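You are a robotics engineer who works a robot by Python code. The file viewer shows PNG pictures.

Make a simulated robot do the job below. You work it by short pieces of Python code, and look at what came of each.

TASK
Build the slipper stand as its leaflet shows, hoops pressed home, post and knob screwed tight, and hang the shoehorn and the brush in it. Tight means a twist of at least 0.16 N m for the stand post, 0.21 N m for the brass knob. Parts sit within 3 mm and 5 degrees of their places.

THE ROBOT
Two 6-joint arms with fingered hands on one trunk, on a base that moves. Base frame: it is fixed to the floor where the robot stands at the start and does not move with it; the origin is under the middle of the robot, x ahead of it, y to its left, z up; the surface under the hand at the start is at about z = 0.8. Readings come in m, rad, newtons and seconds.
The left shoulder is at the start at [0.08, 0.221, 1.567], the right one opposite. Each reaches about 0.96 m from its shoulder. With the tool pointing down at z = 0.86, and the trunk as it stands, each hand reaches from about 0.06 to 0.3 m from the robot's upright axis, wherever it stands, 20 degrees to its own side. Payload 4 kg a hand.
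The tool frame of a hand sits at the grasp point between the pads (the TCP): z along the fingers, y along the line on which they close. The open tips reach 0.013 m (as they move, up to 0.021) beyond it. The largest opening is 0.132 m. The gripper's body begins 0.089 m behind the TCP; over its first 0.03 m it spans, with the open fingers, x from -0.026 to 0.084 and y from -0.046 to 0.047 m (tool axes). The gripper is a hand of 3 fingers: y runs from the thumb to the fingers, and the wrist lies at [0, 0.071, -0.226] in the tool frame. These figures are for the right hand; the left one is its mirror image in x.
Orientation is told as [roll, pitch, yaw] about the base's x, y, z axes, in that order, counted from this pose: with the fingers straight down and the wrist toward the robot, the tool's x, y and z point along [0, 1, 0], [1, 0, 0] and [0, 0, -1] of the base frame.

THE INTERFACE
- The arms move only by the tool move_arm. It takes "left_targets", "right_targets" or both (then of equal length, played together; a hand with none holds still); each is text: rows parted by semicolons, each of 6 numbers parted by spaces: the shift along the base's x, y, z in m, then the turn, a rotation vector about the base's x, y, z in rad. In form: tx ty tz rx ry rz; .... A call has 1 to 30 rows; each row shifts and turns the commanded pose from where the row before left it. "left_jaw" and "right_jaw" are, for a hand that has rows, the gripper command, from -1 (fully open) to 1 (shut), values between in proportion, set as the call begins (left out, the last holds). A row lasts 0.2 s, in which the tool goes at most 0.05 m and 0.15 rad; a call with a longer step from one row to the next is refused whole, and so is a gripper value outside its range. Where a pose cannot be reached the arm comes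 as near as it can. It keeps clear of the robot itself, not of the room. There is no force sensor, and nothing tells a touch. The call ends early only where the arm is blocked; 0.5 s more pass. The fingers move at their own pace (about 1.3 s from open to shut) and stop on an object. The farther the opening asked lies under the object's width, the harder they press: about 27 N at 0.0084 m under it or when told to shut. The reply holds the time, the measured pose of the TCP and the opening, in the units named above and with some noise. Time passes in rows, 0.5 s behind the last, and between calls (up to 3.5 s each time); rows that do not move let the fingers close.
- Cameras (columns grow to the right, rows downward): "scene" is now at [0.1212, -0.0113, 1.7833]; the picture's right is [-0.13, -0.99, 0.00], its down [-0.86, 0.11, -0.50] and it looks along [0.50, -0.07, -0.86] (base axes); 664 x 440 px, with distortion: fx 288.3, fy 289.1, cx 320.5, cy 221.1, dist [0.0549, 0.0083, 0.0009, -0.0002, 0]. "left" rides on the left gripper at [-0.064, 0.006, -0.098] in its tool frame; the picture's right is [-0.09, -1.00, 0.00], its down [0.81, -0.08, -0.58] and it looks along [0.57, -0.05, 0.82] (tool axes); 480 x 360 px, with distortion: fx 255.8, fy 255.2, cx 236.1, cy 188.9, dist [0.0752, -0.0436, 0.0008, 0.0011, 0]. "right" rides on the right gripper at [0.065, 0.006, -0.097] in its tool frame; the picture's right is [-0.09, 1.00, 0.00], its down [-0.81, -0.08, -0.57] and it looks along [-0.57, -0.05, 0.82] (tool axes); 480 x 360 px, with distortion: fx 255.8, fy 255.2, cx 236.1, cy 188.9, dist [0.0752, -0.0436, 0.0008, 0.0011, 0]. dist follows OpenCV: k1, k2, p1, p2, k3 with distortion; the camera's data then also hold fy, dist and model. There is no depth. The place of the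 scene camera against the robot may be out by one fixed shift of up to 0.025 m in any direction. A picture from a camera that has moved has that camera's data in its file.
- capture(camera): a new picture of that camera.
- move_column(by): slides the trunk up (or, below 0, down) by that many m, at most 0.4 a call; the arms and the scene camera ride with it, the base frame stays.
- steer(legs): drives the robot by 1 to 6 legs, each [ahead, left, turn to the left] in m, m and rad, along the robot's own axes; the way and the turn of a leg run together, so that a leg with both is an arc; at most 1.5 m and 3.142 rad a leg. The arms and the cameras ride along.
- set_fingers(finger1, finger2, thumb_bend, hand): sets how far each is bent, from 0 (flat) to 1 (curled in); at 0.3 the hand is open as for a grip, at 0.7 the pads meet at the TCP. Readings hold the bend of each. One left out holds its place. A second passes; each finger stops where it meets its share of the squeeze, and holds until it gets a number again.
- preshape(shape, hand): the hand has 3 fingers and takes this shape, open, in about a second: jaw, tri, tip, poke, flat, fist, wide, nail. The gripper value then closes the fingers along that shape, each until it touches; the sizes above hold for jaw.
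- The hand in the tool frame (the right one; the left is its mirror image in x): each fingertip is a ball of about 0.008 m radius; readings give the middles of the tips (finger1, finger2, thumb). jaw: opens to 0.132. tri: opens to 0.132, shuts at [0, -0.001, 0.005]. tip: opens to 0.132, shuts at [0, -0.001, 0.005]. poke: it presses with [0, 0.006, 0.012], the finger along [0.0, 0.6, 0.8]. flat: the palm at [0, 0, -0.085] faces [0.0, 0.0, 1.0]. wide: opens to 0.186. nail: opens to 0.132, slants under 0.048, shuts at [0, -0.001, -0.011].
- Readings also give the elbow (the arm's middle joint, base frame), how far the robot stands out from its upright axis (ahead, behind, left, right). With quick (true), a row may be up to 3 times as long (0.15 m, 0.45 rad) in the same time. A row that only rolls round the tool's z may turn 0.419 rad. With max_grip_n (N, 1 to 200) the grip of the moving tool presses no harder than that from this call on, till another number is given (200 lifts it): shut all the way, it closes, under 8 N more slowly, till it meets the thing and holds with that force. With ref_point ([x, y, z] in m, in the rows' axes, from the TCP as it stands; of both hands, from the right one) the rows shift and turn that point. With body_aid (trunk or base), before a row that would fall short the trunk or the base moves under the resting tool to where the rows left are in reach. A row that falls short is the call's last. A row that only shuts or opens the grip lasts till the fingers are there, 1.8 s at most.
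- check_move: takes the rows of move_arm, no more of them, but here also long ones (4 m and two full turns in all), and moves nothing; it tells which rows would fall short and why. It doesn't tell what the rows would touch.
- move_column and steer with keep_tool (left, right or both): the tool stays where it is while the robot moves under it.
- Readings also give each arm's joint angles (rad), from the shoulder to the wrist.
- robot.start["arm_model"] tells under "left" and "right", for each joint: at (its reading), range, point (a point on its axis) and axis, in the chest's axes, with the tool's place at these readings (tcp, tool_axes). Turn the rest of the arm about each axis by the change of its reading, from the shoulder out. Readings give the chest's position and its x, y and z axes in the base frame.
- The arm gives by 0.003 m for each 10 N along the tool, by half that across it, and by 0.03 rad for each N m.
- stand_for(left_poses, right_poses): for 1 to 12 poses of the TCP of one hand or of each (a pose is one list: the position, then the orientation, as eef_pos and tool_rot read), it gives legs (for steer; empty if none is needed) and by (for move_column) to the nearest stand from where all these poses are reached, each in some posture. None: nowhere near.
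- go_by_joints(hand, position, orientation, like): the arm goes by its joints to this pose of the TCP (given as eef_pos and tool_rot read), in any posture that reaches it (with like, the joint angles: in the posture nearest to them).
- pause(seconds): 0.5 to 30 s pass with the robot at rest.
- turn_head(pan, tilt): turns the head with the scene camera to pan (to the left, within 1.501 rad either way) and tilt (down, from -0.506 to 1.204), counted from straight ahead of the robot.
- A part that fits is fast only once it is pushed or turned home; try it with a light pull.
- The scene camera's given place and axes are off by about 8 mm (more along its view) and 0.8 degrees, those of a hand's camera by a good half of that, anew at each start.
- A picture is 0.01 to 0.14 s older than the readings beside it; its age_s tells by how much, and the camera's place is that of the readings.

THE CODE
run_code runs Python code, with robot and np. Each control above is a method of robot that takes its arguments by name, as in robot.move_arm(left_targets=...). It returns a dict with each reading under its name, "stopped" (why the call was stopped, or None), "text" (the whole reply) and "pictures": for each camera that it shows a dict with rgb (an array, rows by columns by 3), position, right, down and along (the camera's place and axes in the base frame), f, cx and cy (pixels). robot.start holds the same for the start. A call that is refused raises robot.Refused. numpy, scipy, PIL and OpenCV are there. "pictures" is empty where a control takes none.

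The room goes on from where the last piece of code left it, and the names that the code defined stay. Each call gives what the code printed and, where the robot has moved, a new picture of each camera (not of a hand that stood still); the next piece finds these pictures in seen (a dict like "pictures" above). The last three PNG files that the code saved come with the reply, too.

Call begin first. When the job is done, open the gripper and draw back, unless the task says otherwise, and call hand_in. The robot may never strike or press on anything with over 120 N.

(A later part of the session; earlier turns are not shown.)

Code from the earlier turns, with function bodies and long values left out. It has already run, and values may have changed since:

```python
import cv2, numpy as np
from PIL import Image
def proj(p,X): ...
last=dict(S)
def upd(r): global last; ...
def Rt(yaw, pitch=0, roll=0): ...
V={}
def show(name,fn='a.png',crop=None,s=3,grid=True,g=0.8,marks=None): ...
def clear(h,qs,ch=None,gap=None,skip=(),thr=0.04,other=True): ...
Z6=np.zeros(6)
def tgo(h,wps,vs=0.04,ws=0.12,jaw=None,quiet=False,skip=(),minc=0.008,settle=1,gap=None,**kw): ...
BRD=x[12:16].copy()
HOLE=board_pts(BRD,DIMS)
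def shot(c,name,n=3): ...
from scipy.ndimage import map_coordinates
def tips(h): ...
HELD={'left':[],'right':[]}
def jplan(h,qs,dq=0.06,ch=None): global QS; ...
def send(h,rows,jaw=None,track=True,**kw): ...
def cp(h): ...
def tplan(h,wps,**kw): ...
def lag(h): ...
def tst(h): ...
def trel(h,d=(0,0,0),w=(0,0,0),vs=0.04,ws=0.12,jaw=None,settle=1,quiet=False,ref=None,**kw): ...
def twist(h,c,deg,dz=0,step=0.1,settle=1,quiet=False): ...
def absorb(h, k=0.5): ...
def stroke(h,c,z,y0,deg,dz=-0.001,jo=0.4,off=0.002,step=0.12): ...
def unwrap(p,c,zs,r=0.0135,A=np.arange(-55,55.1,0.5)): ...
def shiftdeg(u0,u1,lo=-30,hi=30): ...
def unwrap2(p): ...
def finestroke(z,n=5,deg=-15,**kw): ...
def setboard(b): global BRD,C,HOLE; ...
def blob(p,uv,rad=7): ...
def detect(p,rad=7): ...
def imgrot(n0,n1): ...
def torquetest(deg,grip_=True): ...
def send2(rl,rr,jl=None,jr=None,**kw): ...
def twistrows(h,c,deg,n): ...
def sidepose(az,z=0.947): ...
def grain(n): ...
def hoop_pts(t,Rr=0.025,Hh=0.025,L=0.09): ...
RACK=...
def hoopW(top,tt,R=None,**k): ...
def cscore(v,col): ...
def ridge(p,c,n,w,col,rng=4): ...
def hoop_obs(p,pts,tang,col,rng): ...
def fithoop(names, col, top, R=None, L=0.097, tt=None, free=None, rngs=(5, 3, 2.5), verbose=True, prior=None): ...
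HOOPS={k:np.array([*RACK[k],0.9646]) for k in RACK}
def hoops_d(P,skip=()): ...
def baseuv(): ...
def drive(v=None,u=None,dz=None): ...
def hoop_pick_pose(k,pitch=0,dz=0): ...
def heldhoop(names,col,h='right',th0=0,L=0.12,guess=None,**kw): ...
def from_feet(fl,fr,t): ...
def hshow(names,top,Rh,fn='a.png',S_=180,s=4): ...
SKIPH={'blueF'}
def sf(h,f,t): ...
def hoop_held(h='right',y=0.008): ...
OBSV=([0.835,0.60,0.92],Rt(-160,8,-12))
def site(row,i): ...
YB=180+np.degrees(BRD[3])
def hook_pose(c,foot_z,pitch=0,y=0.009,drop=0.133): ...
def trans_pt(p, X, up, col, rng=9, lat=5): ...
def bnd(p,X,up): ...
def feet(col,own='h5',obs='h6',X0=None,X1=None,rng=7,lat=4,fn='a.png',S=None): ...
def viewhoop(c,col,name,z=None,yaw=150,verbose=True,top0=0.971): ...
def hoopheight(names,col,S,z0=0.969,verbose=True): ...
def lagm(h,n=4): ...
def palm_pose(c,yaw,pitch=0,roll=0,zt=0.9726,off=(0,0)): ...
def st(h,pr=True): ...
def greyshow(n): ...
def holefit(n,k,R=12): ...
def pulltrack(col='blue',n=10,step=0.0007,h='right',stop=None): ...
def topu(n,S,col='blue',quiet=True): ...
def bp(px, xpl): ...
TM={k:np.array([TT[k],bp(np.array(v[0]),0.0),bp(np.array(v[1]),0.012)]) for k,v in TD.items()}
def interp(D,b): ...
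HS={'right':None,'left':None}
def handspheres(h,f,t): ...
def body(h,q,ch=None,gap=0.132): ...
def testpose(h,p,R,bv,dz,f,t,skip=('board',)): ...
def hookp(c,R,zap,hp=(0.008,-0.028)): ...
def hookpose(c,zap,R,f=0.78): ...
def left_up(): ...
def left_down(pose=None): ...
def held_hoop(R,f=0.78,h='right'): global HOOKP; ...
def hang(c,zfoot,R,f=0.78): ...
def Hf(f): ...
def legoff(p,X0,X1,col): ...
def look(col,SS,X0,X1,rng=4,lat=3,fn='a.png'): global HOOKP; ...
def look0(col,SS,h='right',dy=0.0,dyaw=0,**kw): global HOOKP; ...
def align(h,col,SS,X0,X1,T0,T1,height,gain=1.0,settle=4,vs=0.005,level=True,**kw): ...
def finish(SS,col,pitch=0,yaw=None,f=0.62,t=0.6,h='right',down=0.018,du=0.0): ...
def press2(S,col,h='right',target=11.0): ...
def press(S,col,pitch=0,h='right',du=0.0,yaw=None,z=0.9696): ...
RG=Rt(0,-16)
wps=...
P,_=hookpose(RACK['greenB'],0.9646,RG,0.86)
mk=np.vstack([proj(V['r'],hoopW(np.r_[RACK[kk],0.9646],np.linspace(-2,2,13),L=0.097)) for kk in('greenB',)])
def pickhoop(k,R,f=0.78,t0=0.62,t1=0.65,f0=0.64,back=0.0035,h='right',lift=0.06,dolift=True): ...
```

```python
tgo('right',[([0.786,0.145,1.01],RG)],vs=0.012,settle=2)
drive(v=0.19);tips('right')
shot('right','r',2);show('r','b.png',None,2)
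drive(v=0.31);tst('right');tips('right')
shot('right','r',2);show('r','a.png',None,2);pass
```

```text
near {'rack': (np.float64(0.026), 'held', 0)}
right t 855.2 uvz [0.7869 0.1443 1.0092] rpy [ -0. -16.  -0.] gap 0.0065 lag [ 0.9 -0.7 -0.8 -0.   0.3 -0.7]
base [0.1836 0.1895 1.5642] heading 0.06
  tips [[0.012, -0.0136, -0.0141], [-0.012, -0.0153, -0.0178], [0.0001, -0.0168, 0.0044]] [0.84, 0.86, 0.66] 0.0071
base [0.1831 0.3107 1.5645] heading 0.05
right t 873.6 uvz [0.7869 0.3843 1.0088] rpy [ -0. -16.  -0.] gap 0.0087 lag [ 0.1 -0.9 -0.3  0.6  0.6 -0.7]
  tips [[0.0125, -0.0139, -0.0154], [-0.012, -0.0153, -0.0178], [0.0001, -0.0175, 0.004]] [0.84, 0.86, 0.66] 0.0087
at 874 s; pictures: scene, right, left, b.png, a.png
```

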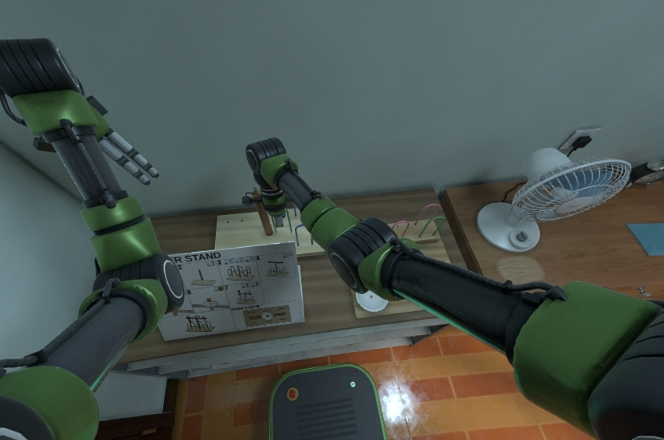

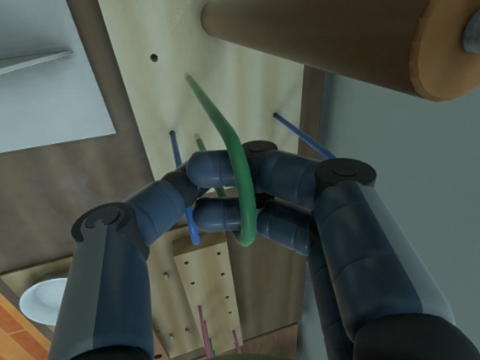

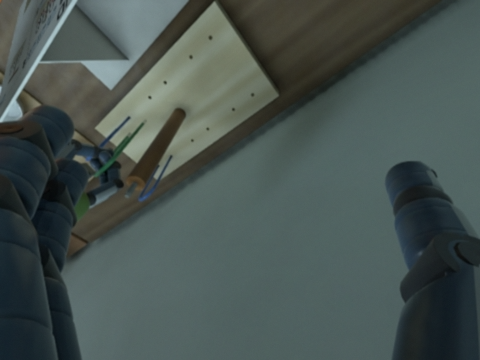

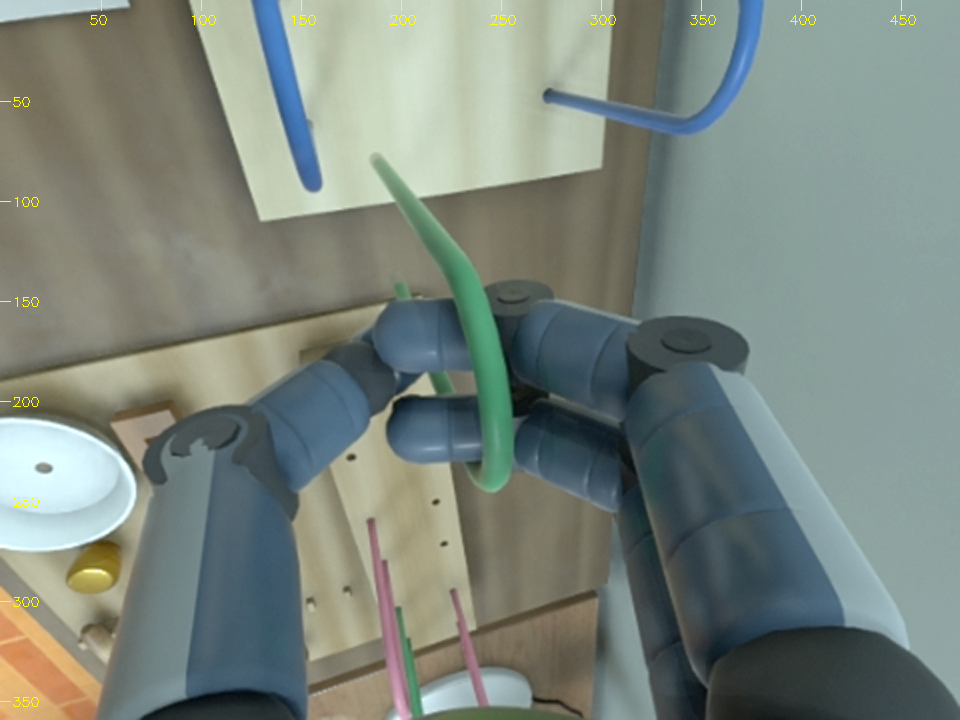

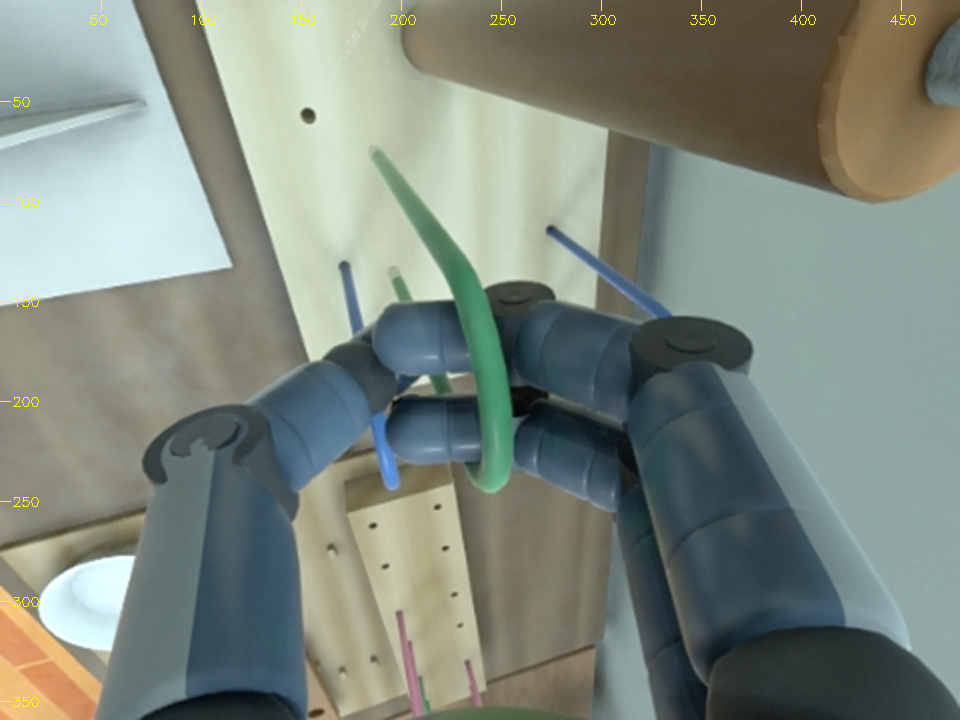

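```python
RG=Rt(YB-180,-16);SS=[HOLE['F3'],HOLE['F2']]
P,_=hang(site('F',1),BRD[2]+0.025,RG,0.86);print(P)
tgo('right',[([P[0],0.388,0.995],RG)],vs=0.008,settle=2)
drive(v=0.385)
tgo('right',[(np.r_[P[:2],0.99],RG),(P,RG)],vs=0.008,settle=2);tips('right')
tgo('left',[([0.83,0.68,1.2],Rt(-150,4,-8)),([0.835,0.64,1.05],OBSV[1]),([0.835,0.62,0.92],OBSV[1])],vs=0.04,settle=2)
F_=look0('green',SS,fn='b.png')
Image.fromarray(np.hstack([show('h5',None,None,2),show('h6',None,None,2)])).save('a.png')
```

```text
[0.7636 0.442  0.9767]
near {'leaf': (np.float64(0.033), 'palm', 3), 'post': (np.float64(0.024), 'fprox', 0), 'hoops': (np.float64(0.015), 'held', 3)}
right t 874.9 uvz [0.762  0.3878 0.9947] rpy [  0.5 -16.   -1.3] gap 0.0087 lag [-1.6 -0.2 -0.3  2.1  0.1 -1.1]
base [0.183  0.3864 1.5631] heading 0.03
near {'leaf': (np.float64(0.028), 'palm', 4), 'post': (np.float64(0.014), 'fprox', 0), 'board': (np.float64(0.023), 'held', 4)}
right t 879.5 uvz [0.7634 0.4407 0.9762] rpy [  0.4 -16.   -1.3] gap 0.0088 lag [-0.2 -1.3 -0.5  1.2  0.2 -1.4]
  tips [[0.0125, -0.0139, -0.0154], [-0.012, -0.0153, -0.0178], [0.0001, -0.0175, 0.004]] [0.84, 0.86, 0.66] 0.0088
left t 882.4 uvz [0.8342 0.6193 0.9196] rpy [   8.6  -11.7 -160.1] gap 0.1308 lag [-0.8 -0.6 -0.4 -1.3  2.1 -1.6]
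hook y -0.0018 feet-holes mm [ 1.9 -1.1 24.4] [ 0.  -1.  24.5] lean deg [-1.3  0.3] len 0.1211 res 0.12 sc [0.16 0.48 0.46]
at 882 s; pictures: scene, right, left, b.png, a.png
```

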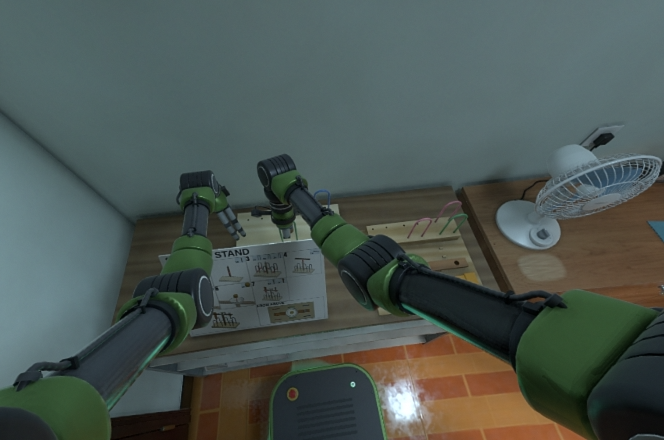

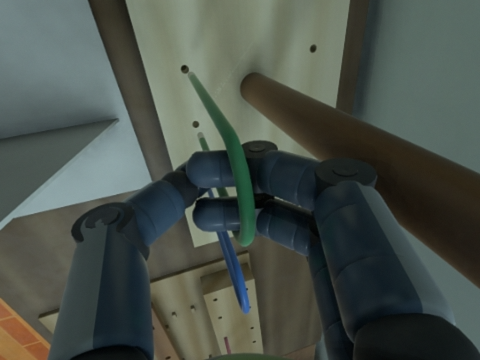

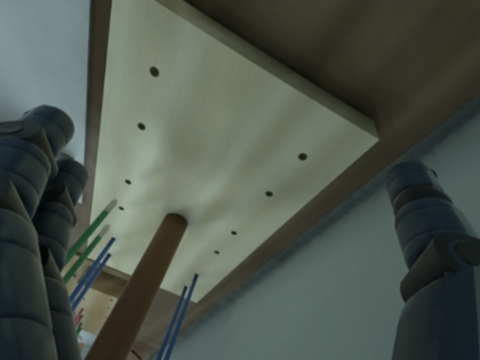

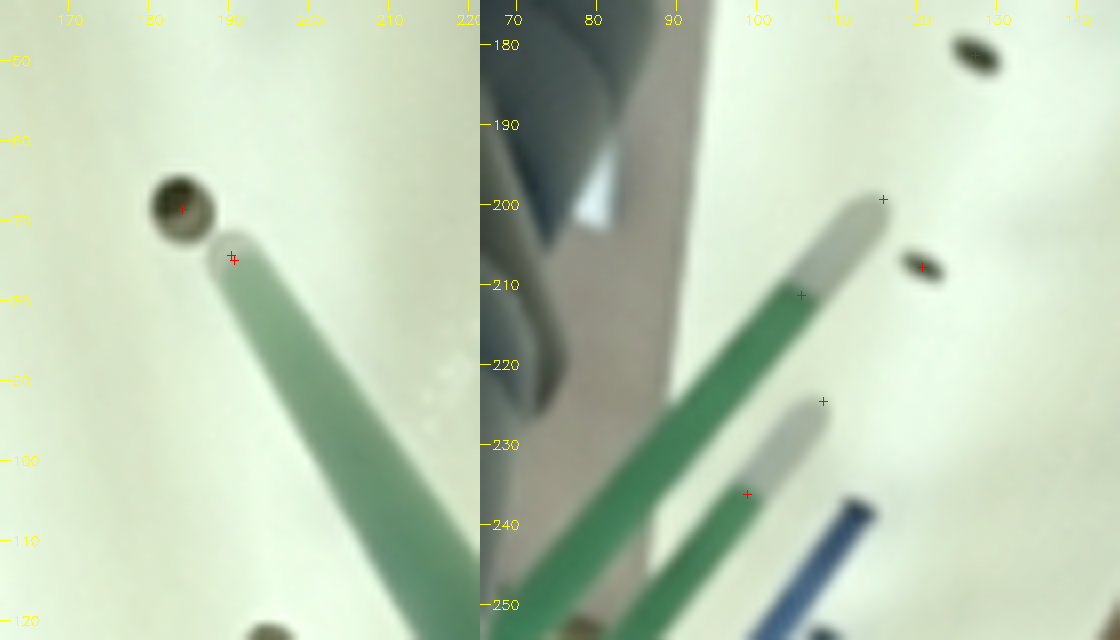

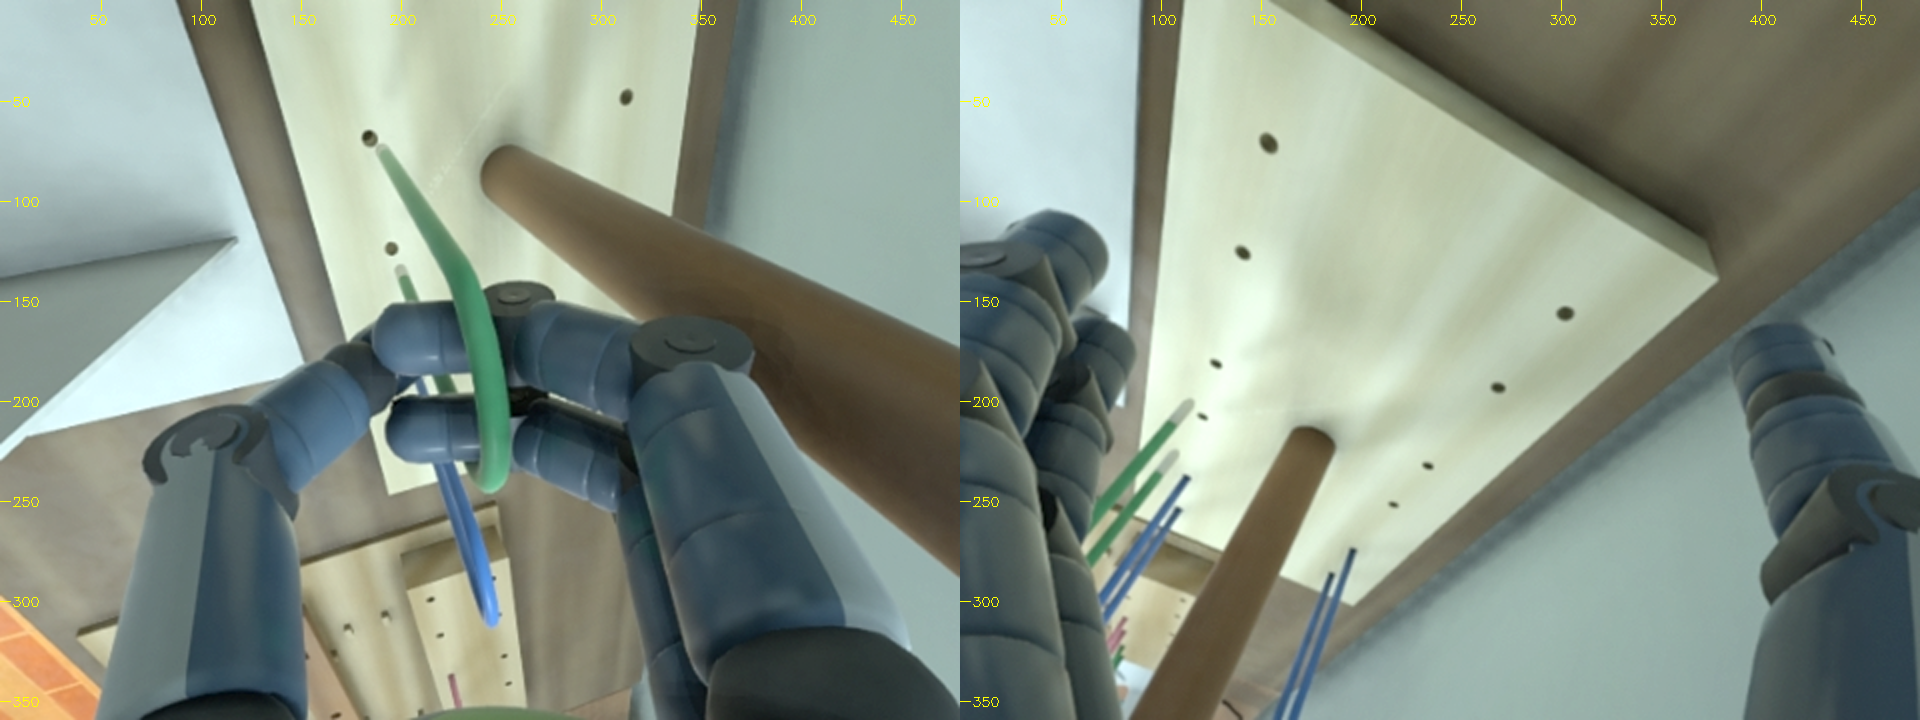

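```python
_detect0=detect;FILLED={'F0','F1','B0','B1'}
def detect(p,*a,**k): return {kk:v for kk,v in _detect0(p,*a,**k).items() if kk not in FILLED}
F_=align('right','green',SS,*F_,0.008,fn='b.png');print(list(detect(V['h5'],5)),list(detect(V['h6'],5)))
F_=align('right','green',SS,*F_,0.003,vs=0.003,gain=0.85);tips('right');print(list(detect(V['h5'],5)),list(detect(V['h6'],5)))
```

```text
hook y -0.0022 feet-holes mm [-0.7 -0.7  8. ] [-0.9 -0.7  8.3] lean deg [-1.2  0.4] len 0.1216 res 0.12 sc [0.15 0.43 0.42]
['B3'] ['F2', 'F3', 'F4', 'F5', 'B2', 'B3', 'B4', 'B5']
hook y -0.0017 feet-holes mm [-4.9  0.6  2.5] [-4.9  0.6  2.9] lean deg [0.7 0.6] len 0.1213 res 0.14 sc [0.17 0.44 0.39]
  tips [[0.0125, -0.0139, -0.0154], [-0.012, -0.0153, -0.0178], [0.0001, -0.0175, 0.004]] [0.84, 0.86, 0.66] 0.0088
['B3'] ['F4', 'F5', 'B2', 'B3', 'B4', 'B5']
at 885 s; pictures: scene, right, b.png, a.png
```

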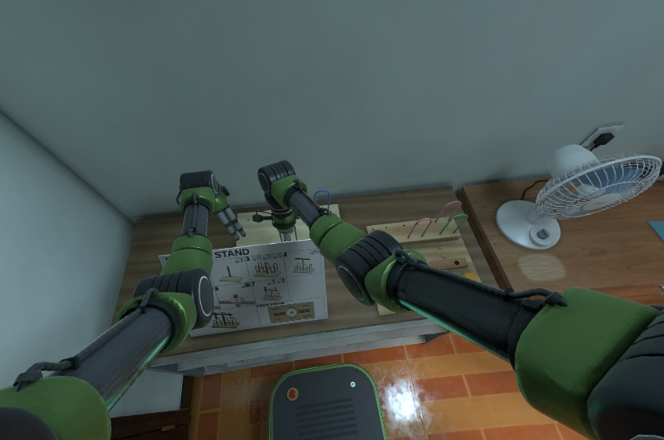

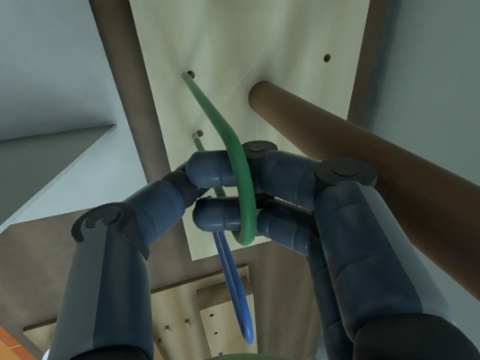

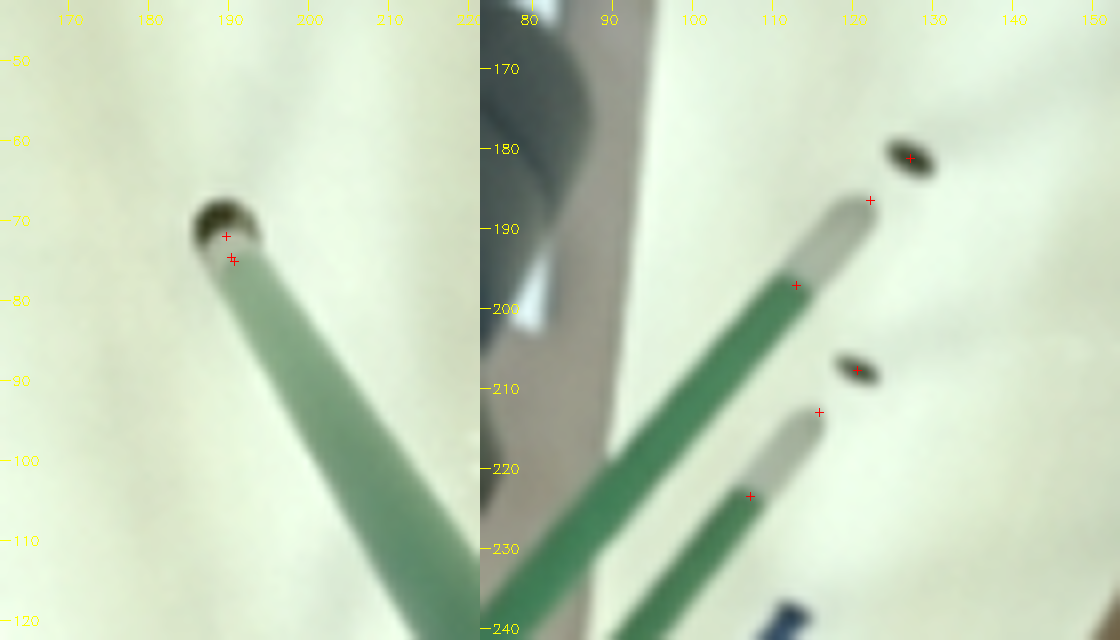

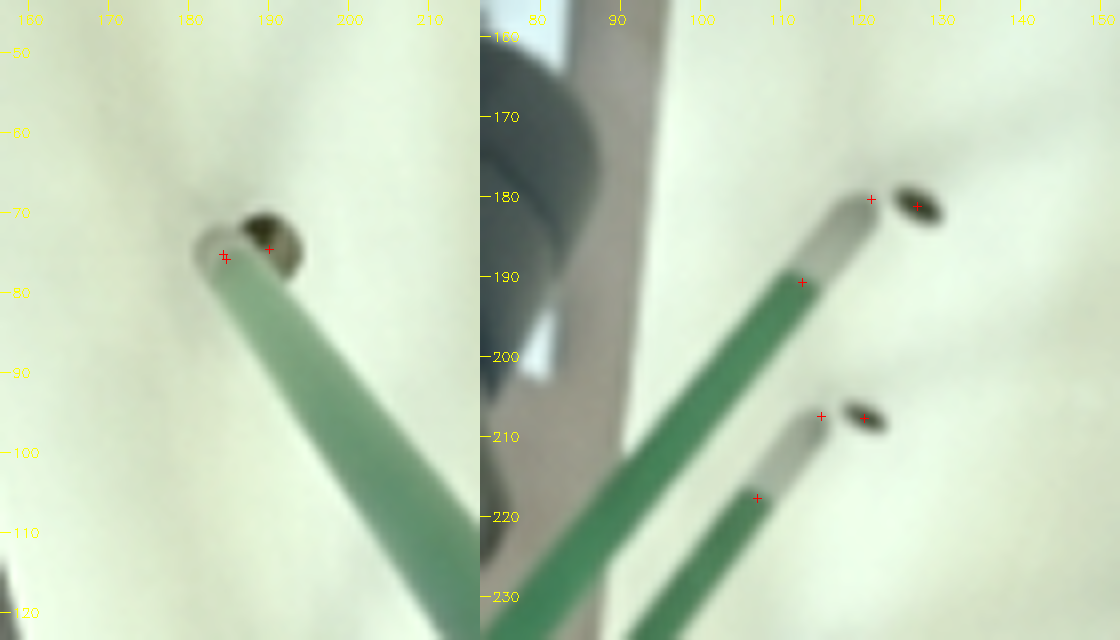

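```python
def swing(col,X0,n=6,h='right'):
    out=[]
    for i in range(n):
        send(h,[Z6]*(1+i%2));p=shot(h,'sw',1);t,R=p['tool'];up=np.array([0,0,1.])
        A=X0+up*0.01;n_=R[:,1].copy();n_[2]=0;n_/=np.linalg.norm(n_);ss=np.linspace(-10,10,81);pts=proj(p,A+ss[:,None]*n_*0.001);im=np.asarray(p['rgb']).astype(float)
        if i==0: pts0=pts
        pts=pts0
        v=np.stack([map_coordinates(im[...,k],[pts[:,1],pts[:,0]],order=1) for k in range(3)],-1);sc=cscore(v,col);w=np.clip(sc-0.5*(sc.max()+sc.min()),0,None);out.append((w*ss).sum()/w.sum())
    return np.round(out,1)
print(swing('green',F_[0],10))
```

```text
[ 3.9  4.3  0.1 -0.   4.   4.   0.3  0.6  3.7  3.1]
at 889 s; pictures: scene
```

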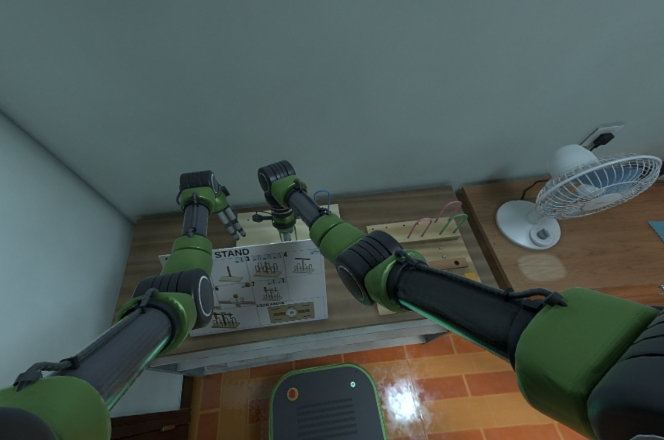

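```python
upd(robot.pause(seconds=15));print(swing('green',F_[0],6));tips('right')
F_=look('green',SS,F_[0]+[0.002,0,0],F_[1]+[0.002,0,0])
```

```text
[2.  2.1 2.1 2.1 2.1 2. ]
  tips [[0.0125, -0.0139, -0.0154], [-0.012, -0.0153, -0.0178], [0.0001, -0.0175, 0.004]] [0.84, 0.86, 0.66] 0.0088
hook y -0.0015 feet-holes mm [-1.8  0.6  2.5] [-1.8  0.6  2.8] lean deg [-0.5  0.6] len 0.1215 res 0.24 sc [0.17 0.44 0.38]
at 907 s; pictures: scene, a.png
```

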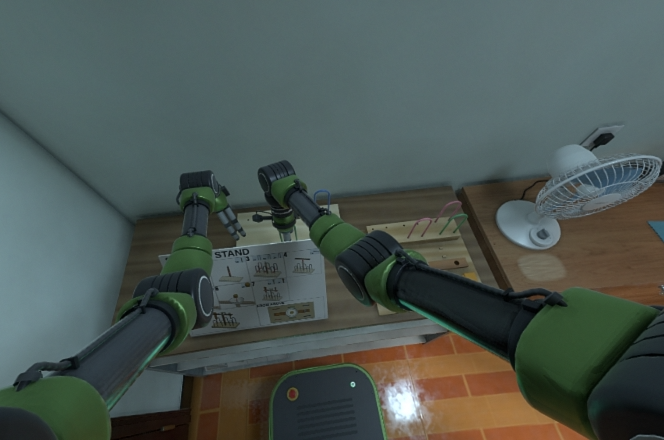

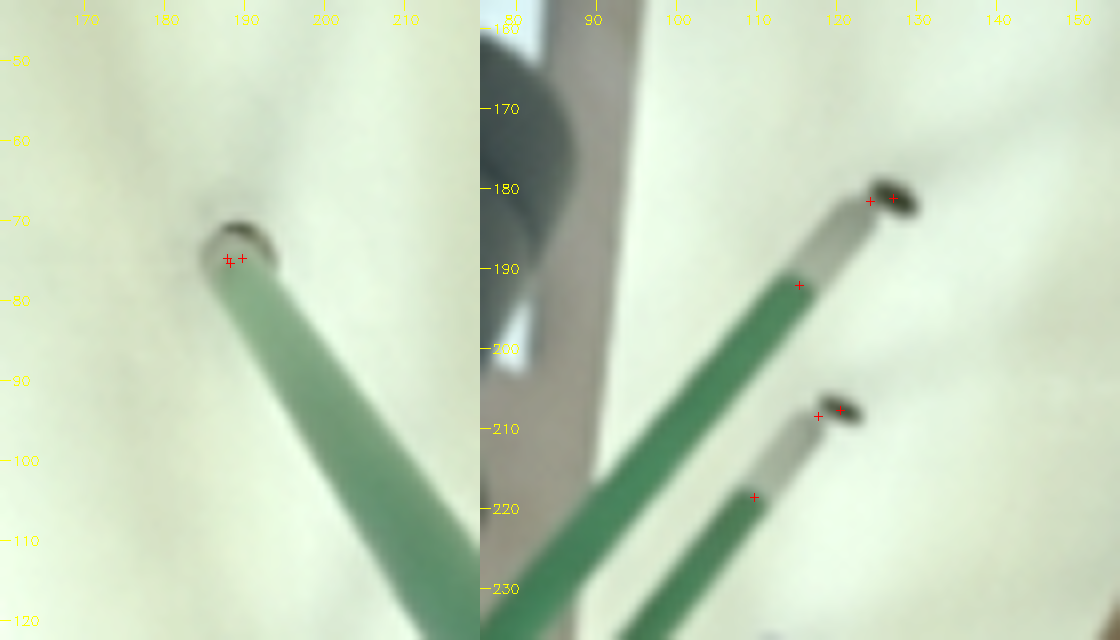

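```python
def nudge(col,SS,F,d,n=3,settle=4,h='right',**kw):
    d=np.array(d)*0.001;trel(h,d,vs=np.linalg.norm(d)/n*1.0001,settle=settle,quiet=True);return look(col,SS,F[0]+d,F[1]+d,**kw)
F_=nudge('green',SS,F_,(1.5,-0.3,0));print(swing('green',F_[0],4))
```

```text
hook y -0.0019 feet-holes mm [-0.3  0.9  3.6] [-0.8  0.9  3.5] lean deg [-0.1 -0. ] len 0.1212 res 0.33 sc [0.16 0.45 0.4 ]
[-0.4  0.2 -0.2 -0.4]
at 910 s; pictures: scene, a.png
```

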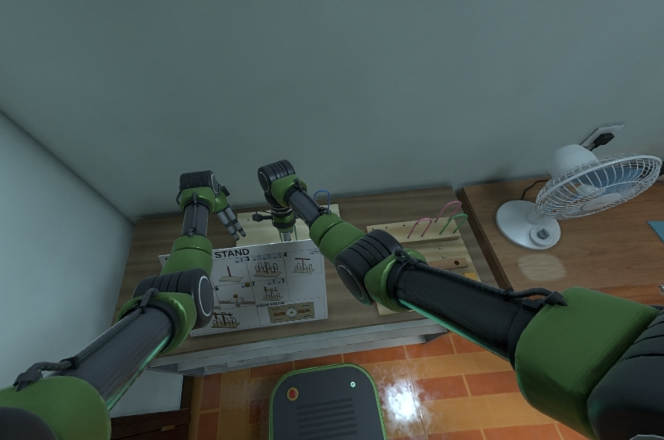

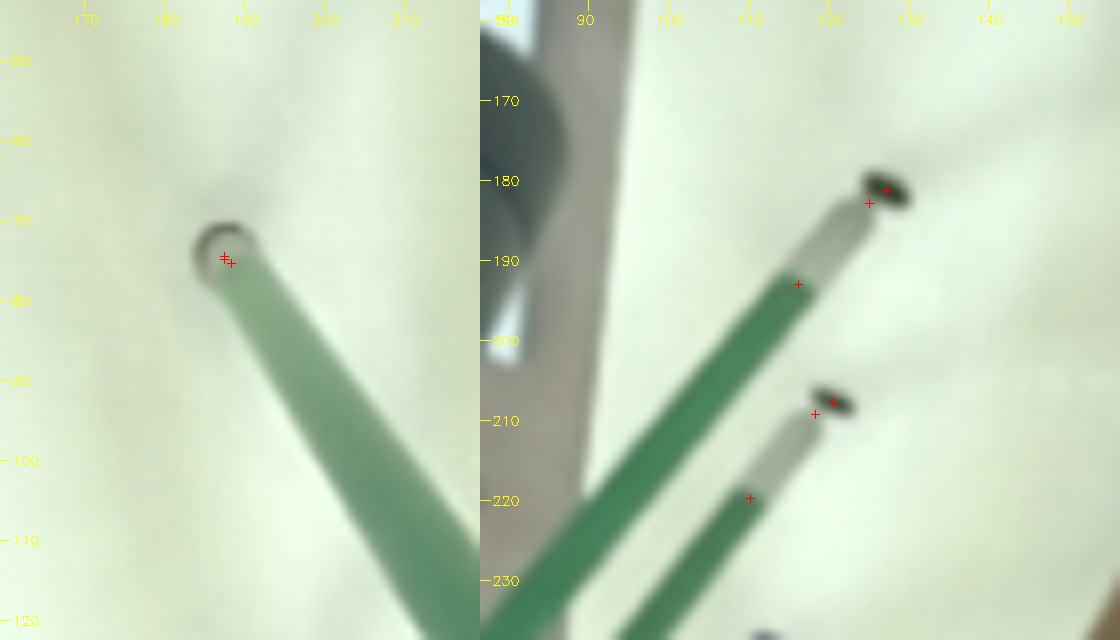

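```python
F_=nudge('green',SS,F_,(0.3,-0.4,-8),n=6);tips('right')
```

```text
hook y -0.0021 feet-holes mm [-0.4 -0.4 -5. ] [-0.3 -0.4 -4.6] lean deg [-0.5  0.6] len 0.1221 res 0.24 sc [0.15 0.43 0.4 ]
  tips [[0.0125, -0.0139, -0.0154], [-0.012, -0.0153, -0.0178], [0.0001, -0.0175, 0.004]] [0.84, 0.86, 0.66] 0.0088
at 912 s; pictures: scene, right, a.png
```

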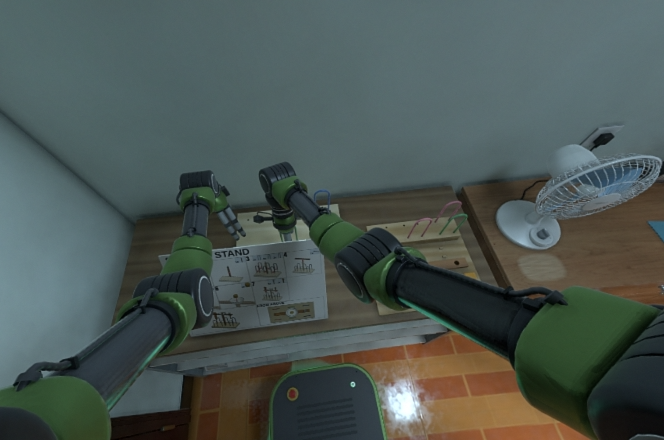

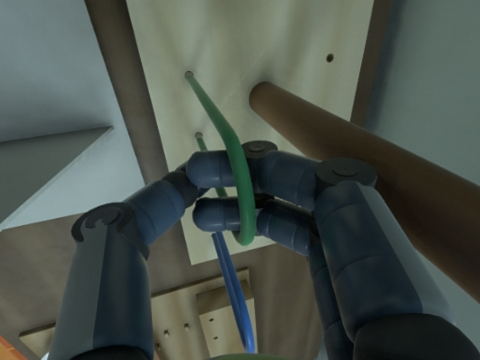

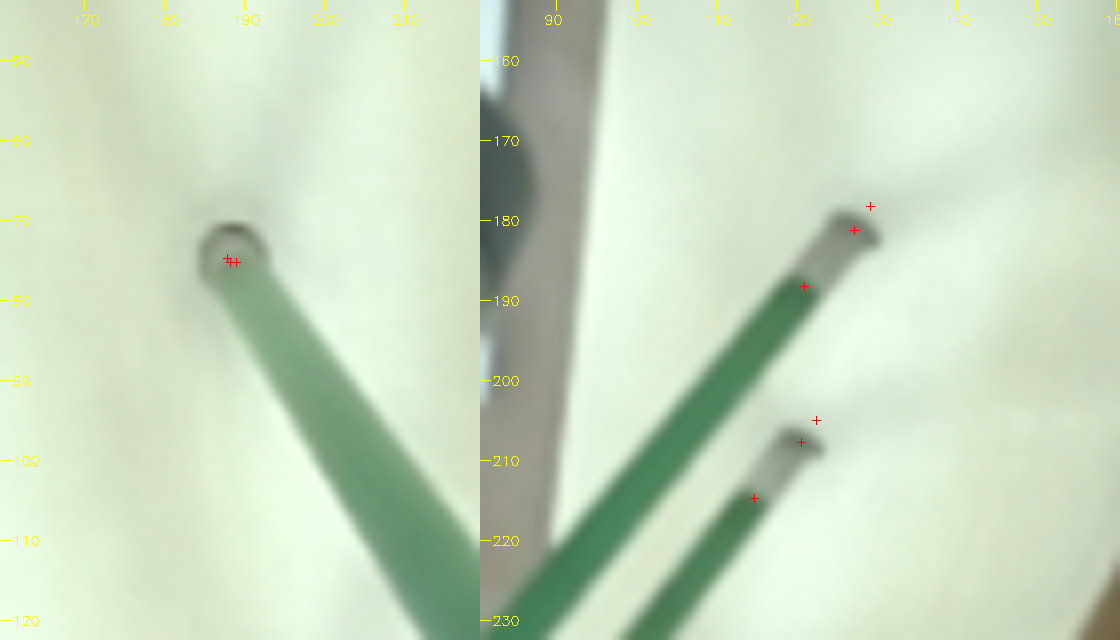

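```python
HS['right']=(0.67,0.57);print(clear('right',[last['right_joint angles']],skip=('board',)));HS['right']=None
trel('right',(0,0,-0.017),vs=0.003,quiet=True,settle=2)
shot('left','l',3);q=proj(V['l'],[(SS[0]+SS[1])/2])[0].astype(int);show('l','a.png',(q[0]-30,q[1]-30,q[0]+30,q[1]+40),8)
HELD['right']=[];sf('right',0.76,0.6);sf('right',0.67,0.57);sf('right',0.67,0.57)
FILLED|={'F2','F3'}
shot('right','r',3);print('loose lean',topu('r',SS,'green'));show('r','b.png',None,2)
print(clear('right',[last['right_joint angles']]),last['right_joint angles'])
```

```text
{'leaf': (np.float64(0.02), 'palm', 0), 'table': (np.float64(0.023), 'held', 0), 'post': (np.float64(0.011), 'fprox', 0)}
  tips [[0.0126, -0.0086, -0.0093], [-0.0119, -0.0085, -0.0107], [0.0002, -0.025, 0.0034]] [0.8, 0.8, 0.6] 0.0098
  tips [[0.0115, 0.0073, 0.0013], [-0.0109, 0.0068, 0.0004], [-0.0002, -0.0312, 0.0046]] [0.72, 0.72, 0.56] 0.0262
  tips [[0.0118, 0.013, 0.0054], [-0.0119, 0.0126, 0.0047], [-0.0002, -0.0312, 0.0046]] [0.67, 0.67, 0.56] 0.0315
loose lean [-7.5 -7.2 -7.2 -7.6]
{'leaf': (np.float64(0.026), 'palm', 0), 'post': (np.float64(0.01), 'fprox', 0)} [-0.497, 0.651, 0.0, 0.675, 0.195, -1.696, 0.468]
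at 921 s; pictures: scene, right, a.png, b.png
```

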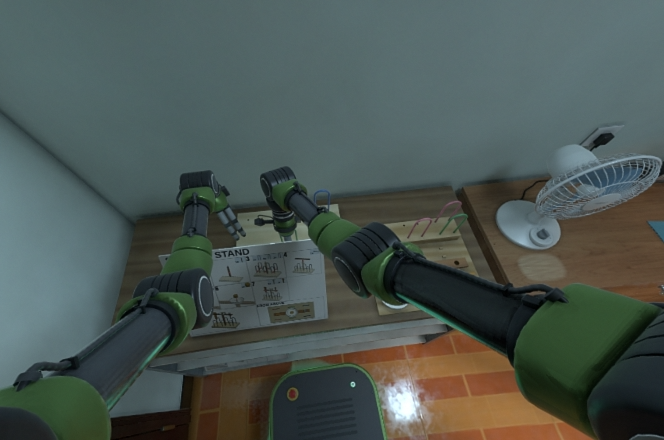

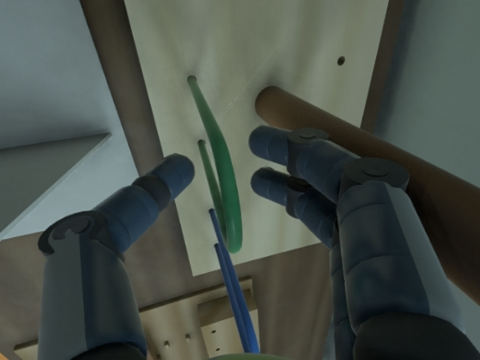

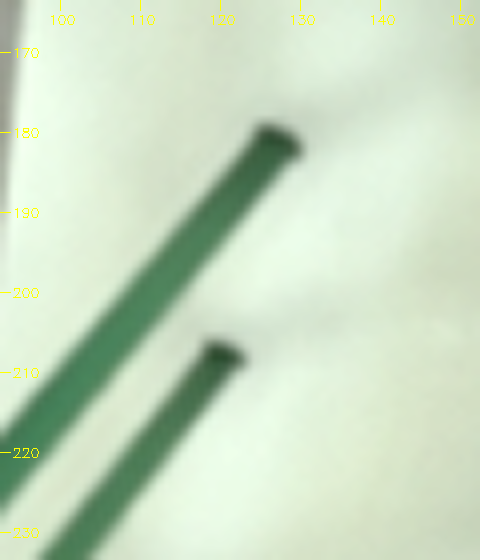

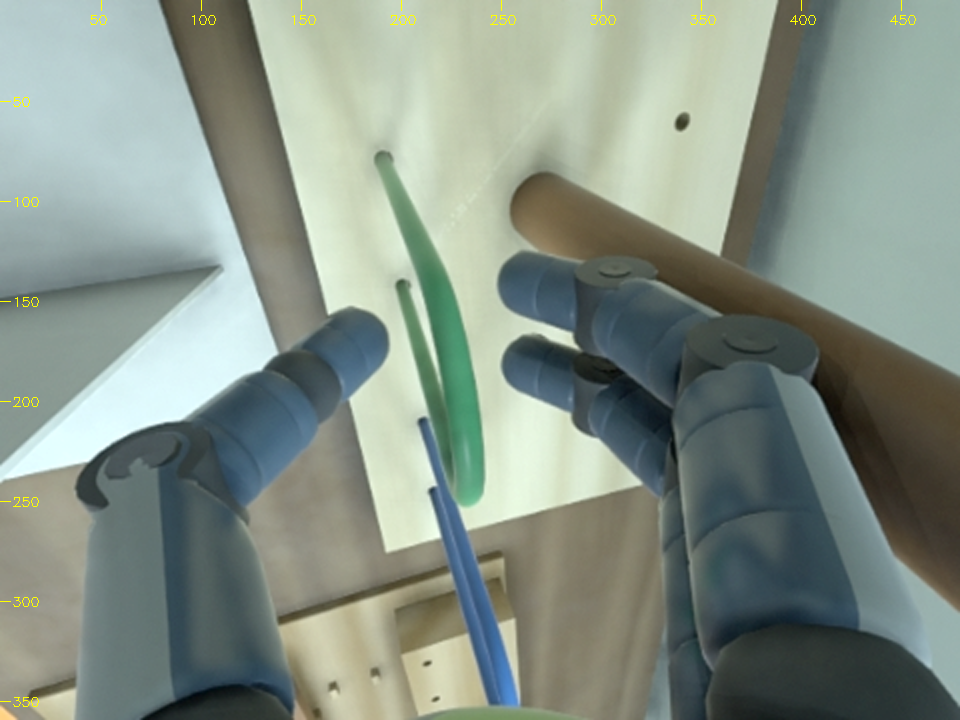

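```python
press(SS,'green',pitch=-12,yaw=YB-180)
show('r','a.png',None,2);pass
```

```text
cmd z 0.9757 meas 0.9789 lag [ 0.2 -0.5  3.2  2.7 -3.8  0.5] tips y [ 0.8  1.  -7.7] z [4.2 3.6 0.2]
cmd z 0.9687 meas 0.9786 lag [  0.7  -0.3   9.9   5.3 -10.    0.8] tips y [ 0.8  1.  -7.7] z [4.2 3.6 0.2]
cmd z 0.9673 meas 0.9792 lag [ 1.8 -0.5 11.9  5.7 -9.5  1.2] tips y [ 0.8  1.  -7.7] z [4.2 3.6 0.2]
pressed [-0.8 -0.6 -0.1 -1. ]
cmd z 0.9919 meas 0.9921 lag [-0.5 -1.5  0.2  1.1  0.9 -0.2] tips y [-2.6 -2.4 -3.4] z [ 2.3  2.  -1.3]
released [-0.5 -0.6 -0.2 -1. ]
at 931 s; pictures: scene, right, a.png
```

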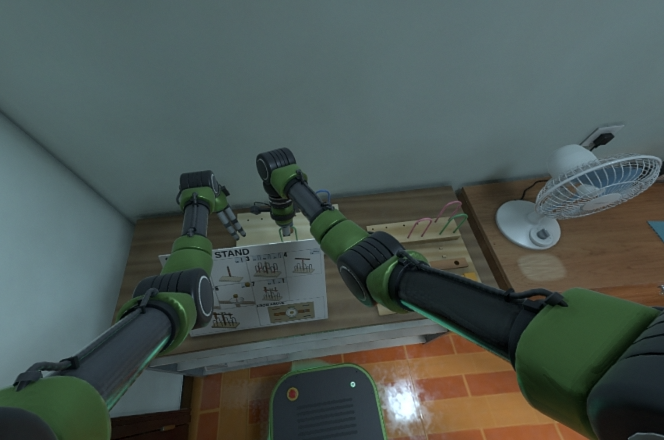

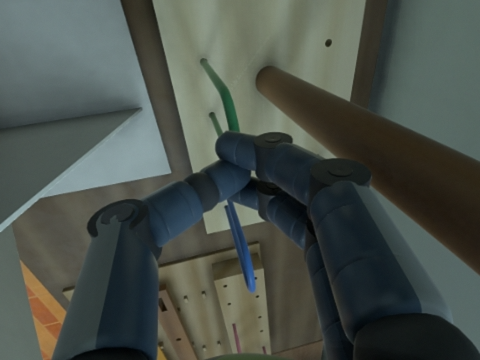

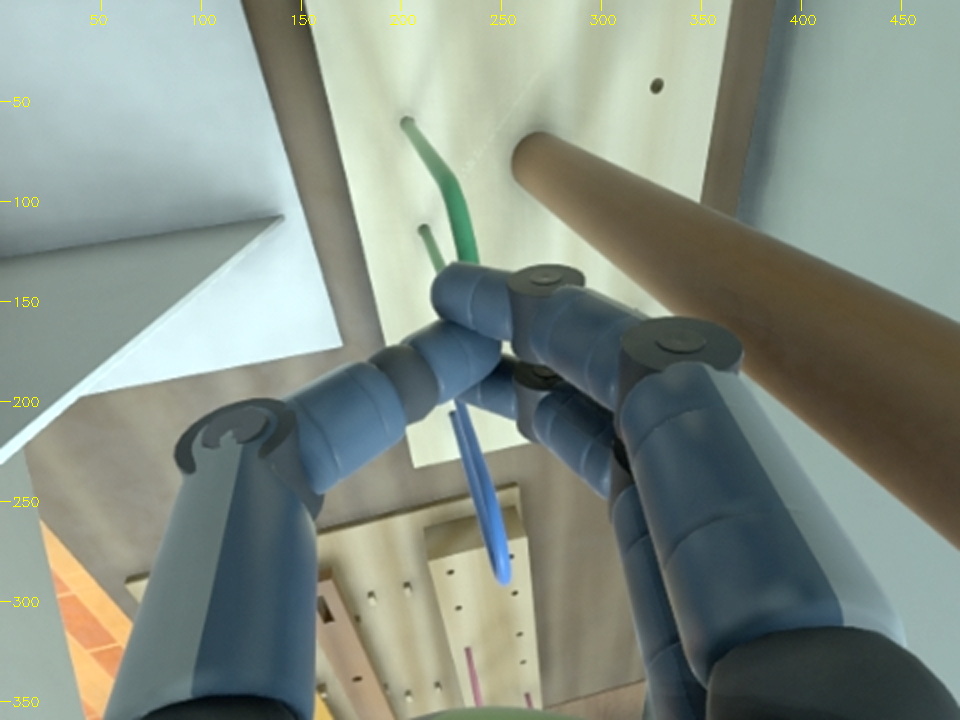

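```python
HOOPS['F1']=np.r_[site('F',1)[:2],0.9696]
tgo('right',[([0.758,0.455,1.005],Rt(YB-180,-16)),([0.762,0.46,1.012],Rt(0,-16))],vs=0.01,minc=0.003)
tgo('left',[([0.835,0.66,1.05],OBSV[1]),([0.82,0.72,1.2],Rt(-145,2,-8)),([0.80,0.755,1.26],Rt(-135,0,-8))],vs=0.04)
drive(v=0.07)
wps=[([0.785,0.17,1.01],Rt(0,-16)),([0.785,0.17,1.01],Rt(55,-16)),([0.785,0.17,1.01],Rt(110,-12)),([0.78,0.08,1.10],Rt(150,-5)),([0.74,-0.025,1.13],Rt(180))]
tgo('right',wps,vs=0.03,ws=0.12,settle=2)
send('right',[Z6],jaw=0.55,max_grip_n=4)
drive(v=-0.015,dz=-0.1);tst('right');tst('left')
```

```text
near {'leaf': (np.float64(0.031), 'palm', 0), 'post': (np.float64(0.013), 'fprox', 2), 'hoops': (np.float64(0.014), 'ttip', 0)}
right t 931.8 uvz [0.7613 0.4587 1.0123] rpy [  0.2 -16.2  -0.3] gap 0.0 lag [-0.7 -1.3  0.3  2.9 -3.8 -3.9]
left t 934.8 uvz [0.8005 0.7547 1.262 ] rpy [   5.8   -5.9 -135.1] gap 0.1308 lag [ 0.5 -0.3  2.  -4.5  1.8  2.6]
base [0.1826 0.0745 1.5636] heading -0.03
right t 946.1 uvz [ 0.7394 -0.0244  1.1294] rpy [  0.1   0.1 179.8] gap 0.0 lag [-0.6  0.6 -0.6 -1.  -1.1 -3.3]
base [ 0.1814 -0.0151  1.4676] heading -0.01
right t 951.9 uvz [ 0.7394 -0.1131  1.0328] rpy [  0.1   0.1 179.8] gap 0.0297 lag [ 0.9  0.4 -0.4 -0.7 -1.5 -1.5]
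left t 951.9 uvz [0.8013 0.3542 1.1655] rpy [   5.7   -5.7 -135.3] gap 0.1308 lag [ 0.2  0.5  0.8  0.2 -0.2  0.5]
at 952 s; pictures: scene, right, left
```

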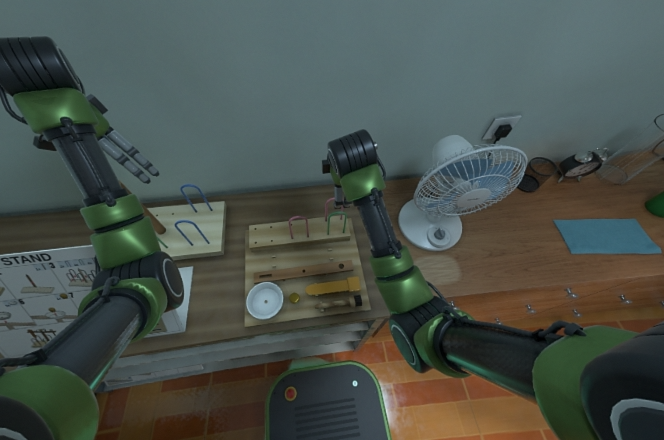

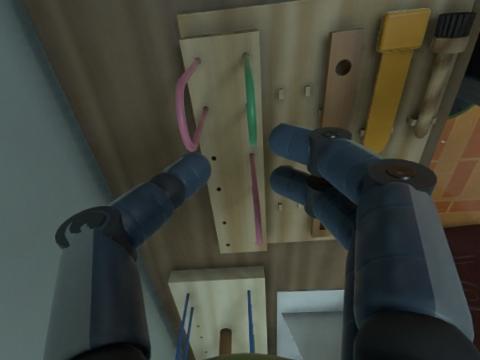

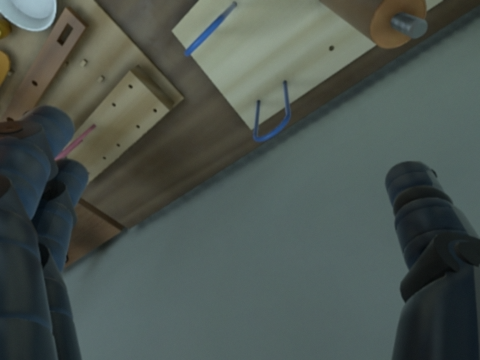

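```python
TM[0.07]=np.array([[-0.104,-0.0146],[-0.093,-0.029],[-0.066,-0.056]])
RB=Rt(180,10);SKIPH.add('greenF')
for pit in(0,5,10):
    R=Rt(180,pit);P,_=hookpose(RACK['greenF'],0.9646-0.003,R,0.86)
    print(pit,[testpose('right',P+[0,0,dz],R,-0.015,-0.1,0.86,0.08) for dz in(0,0.02,0.04)])
P,_=hookpose(RACK['greenF'],0.9646-0.003,Rt(180,5),0.86)
tgo('right',[(np.r_[P[:2],1.005],Rt(180,5))],vs=0.02,settle=3)
shot('right','r',3)
mk=np.vstack([proj(V['r'],hoopW(np.r_[RACK[kk],0.9646],np.linspace(-2,2,13),L=0.097)) for kk in('greenF','pinkB')])
show('r','a.png',(100,0,380,260),4,marks=mk);pass
```

```text
0 ['m0.18 el1.72 hoops:tmid 8', 'm0.17 el1.76 hoops:tmid 23', 'm0.15 el1.81 hoops:ftip 29']
5 ['m0.15 el1.67 hoops:tmid 7', 'm0.14 el1.72 hoops:tmid 20', 'm0.14 el1.76 hoops:ftip 28']
10 ['m0.14 el1.62 hoops:tprox 5', 'm0.13 el1.66 hoops:tmid 17', 'm0.12 el1.71 hoops:ftip 28']
near {'hoops': (np.float64(0.033), 'ttip', 1)}
right t 953.0 uvz [ 0.7295 -0.1095  1.0044] rpy [  0.1  -4.9 179.9] gap 0.0297 lag [ 0.8  1.5 -0.6 -2.  -1.3 -2.1]
at 953 s; pictures: scene, right, a.png
```

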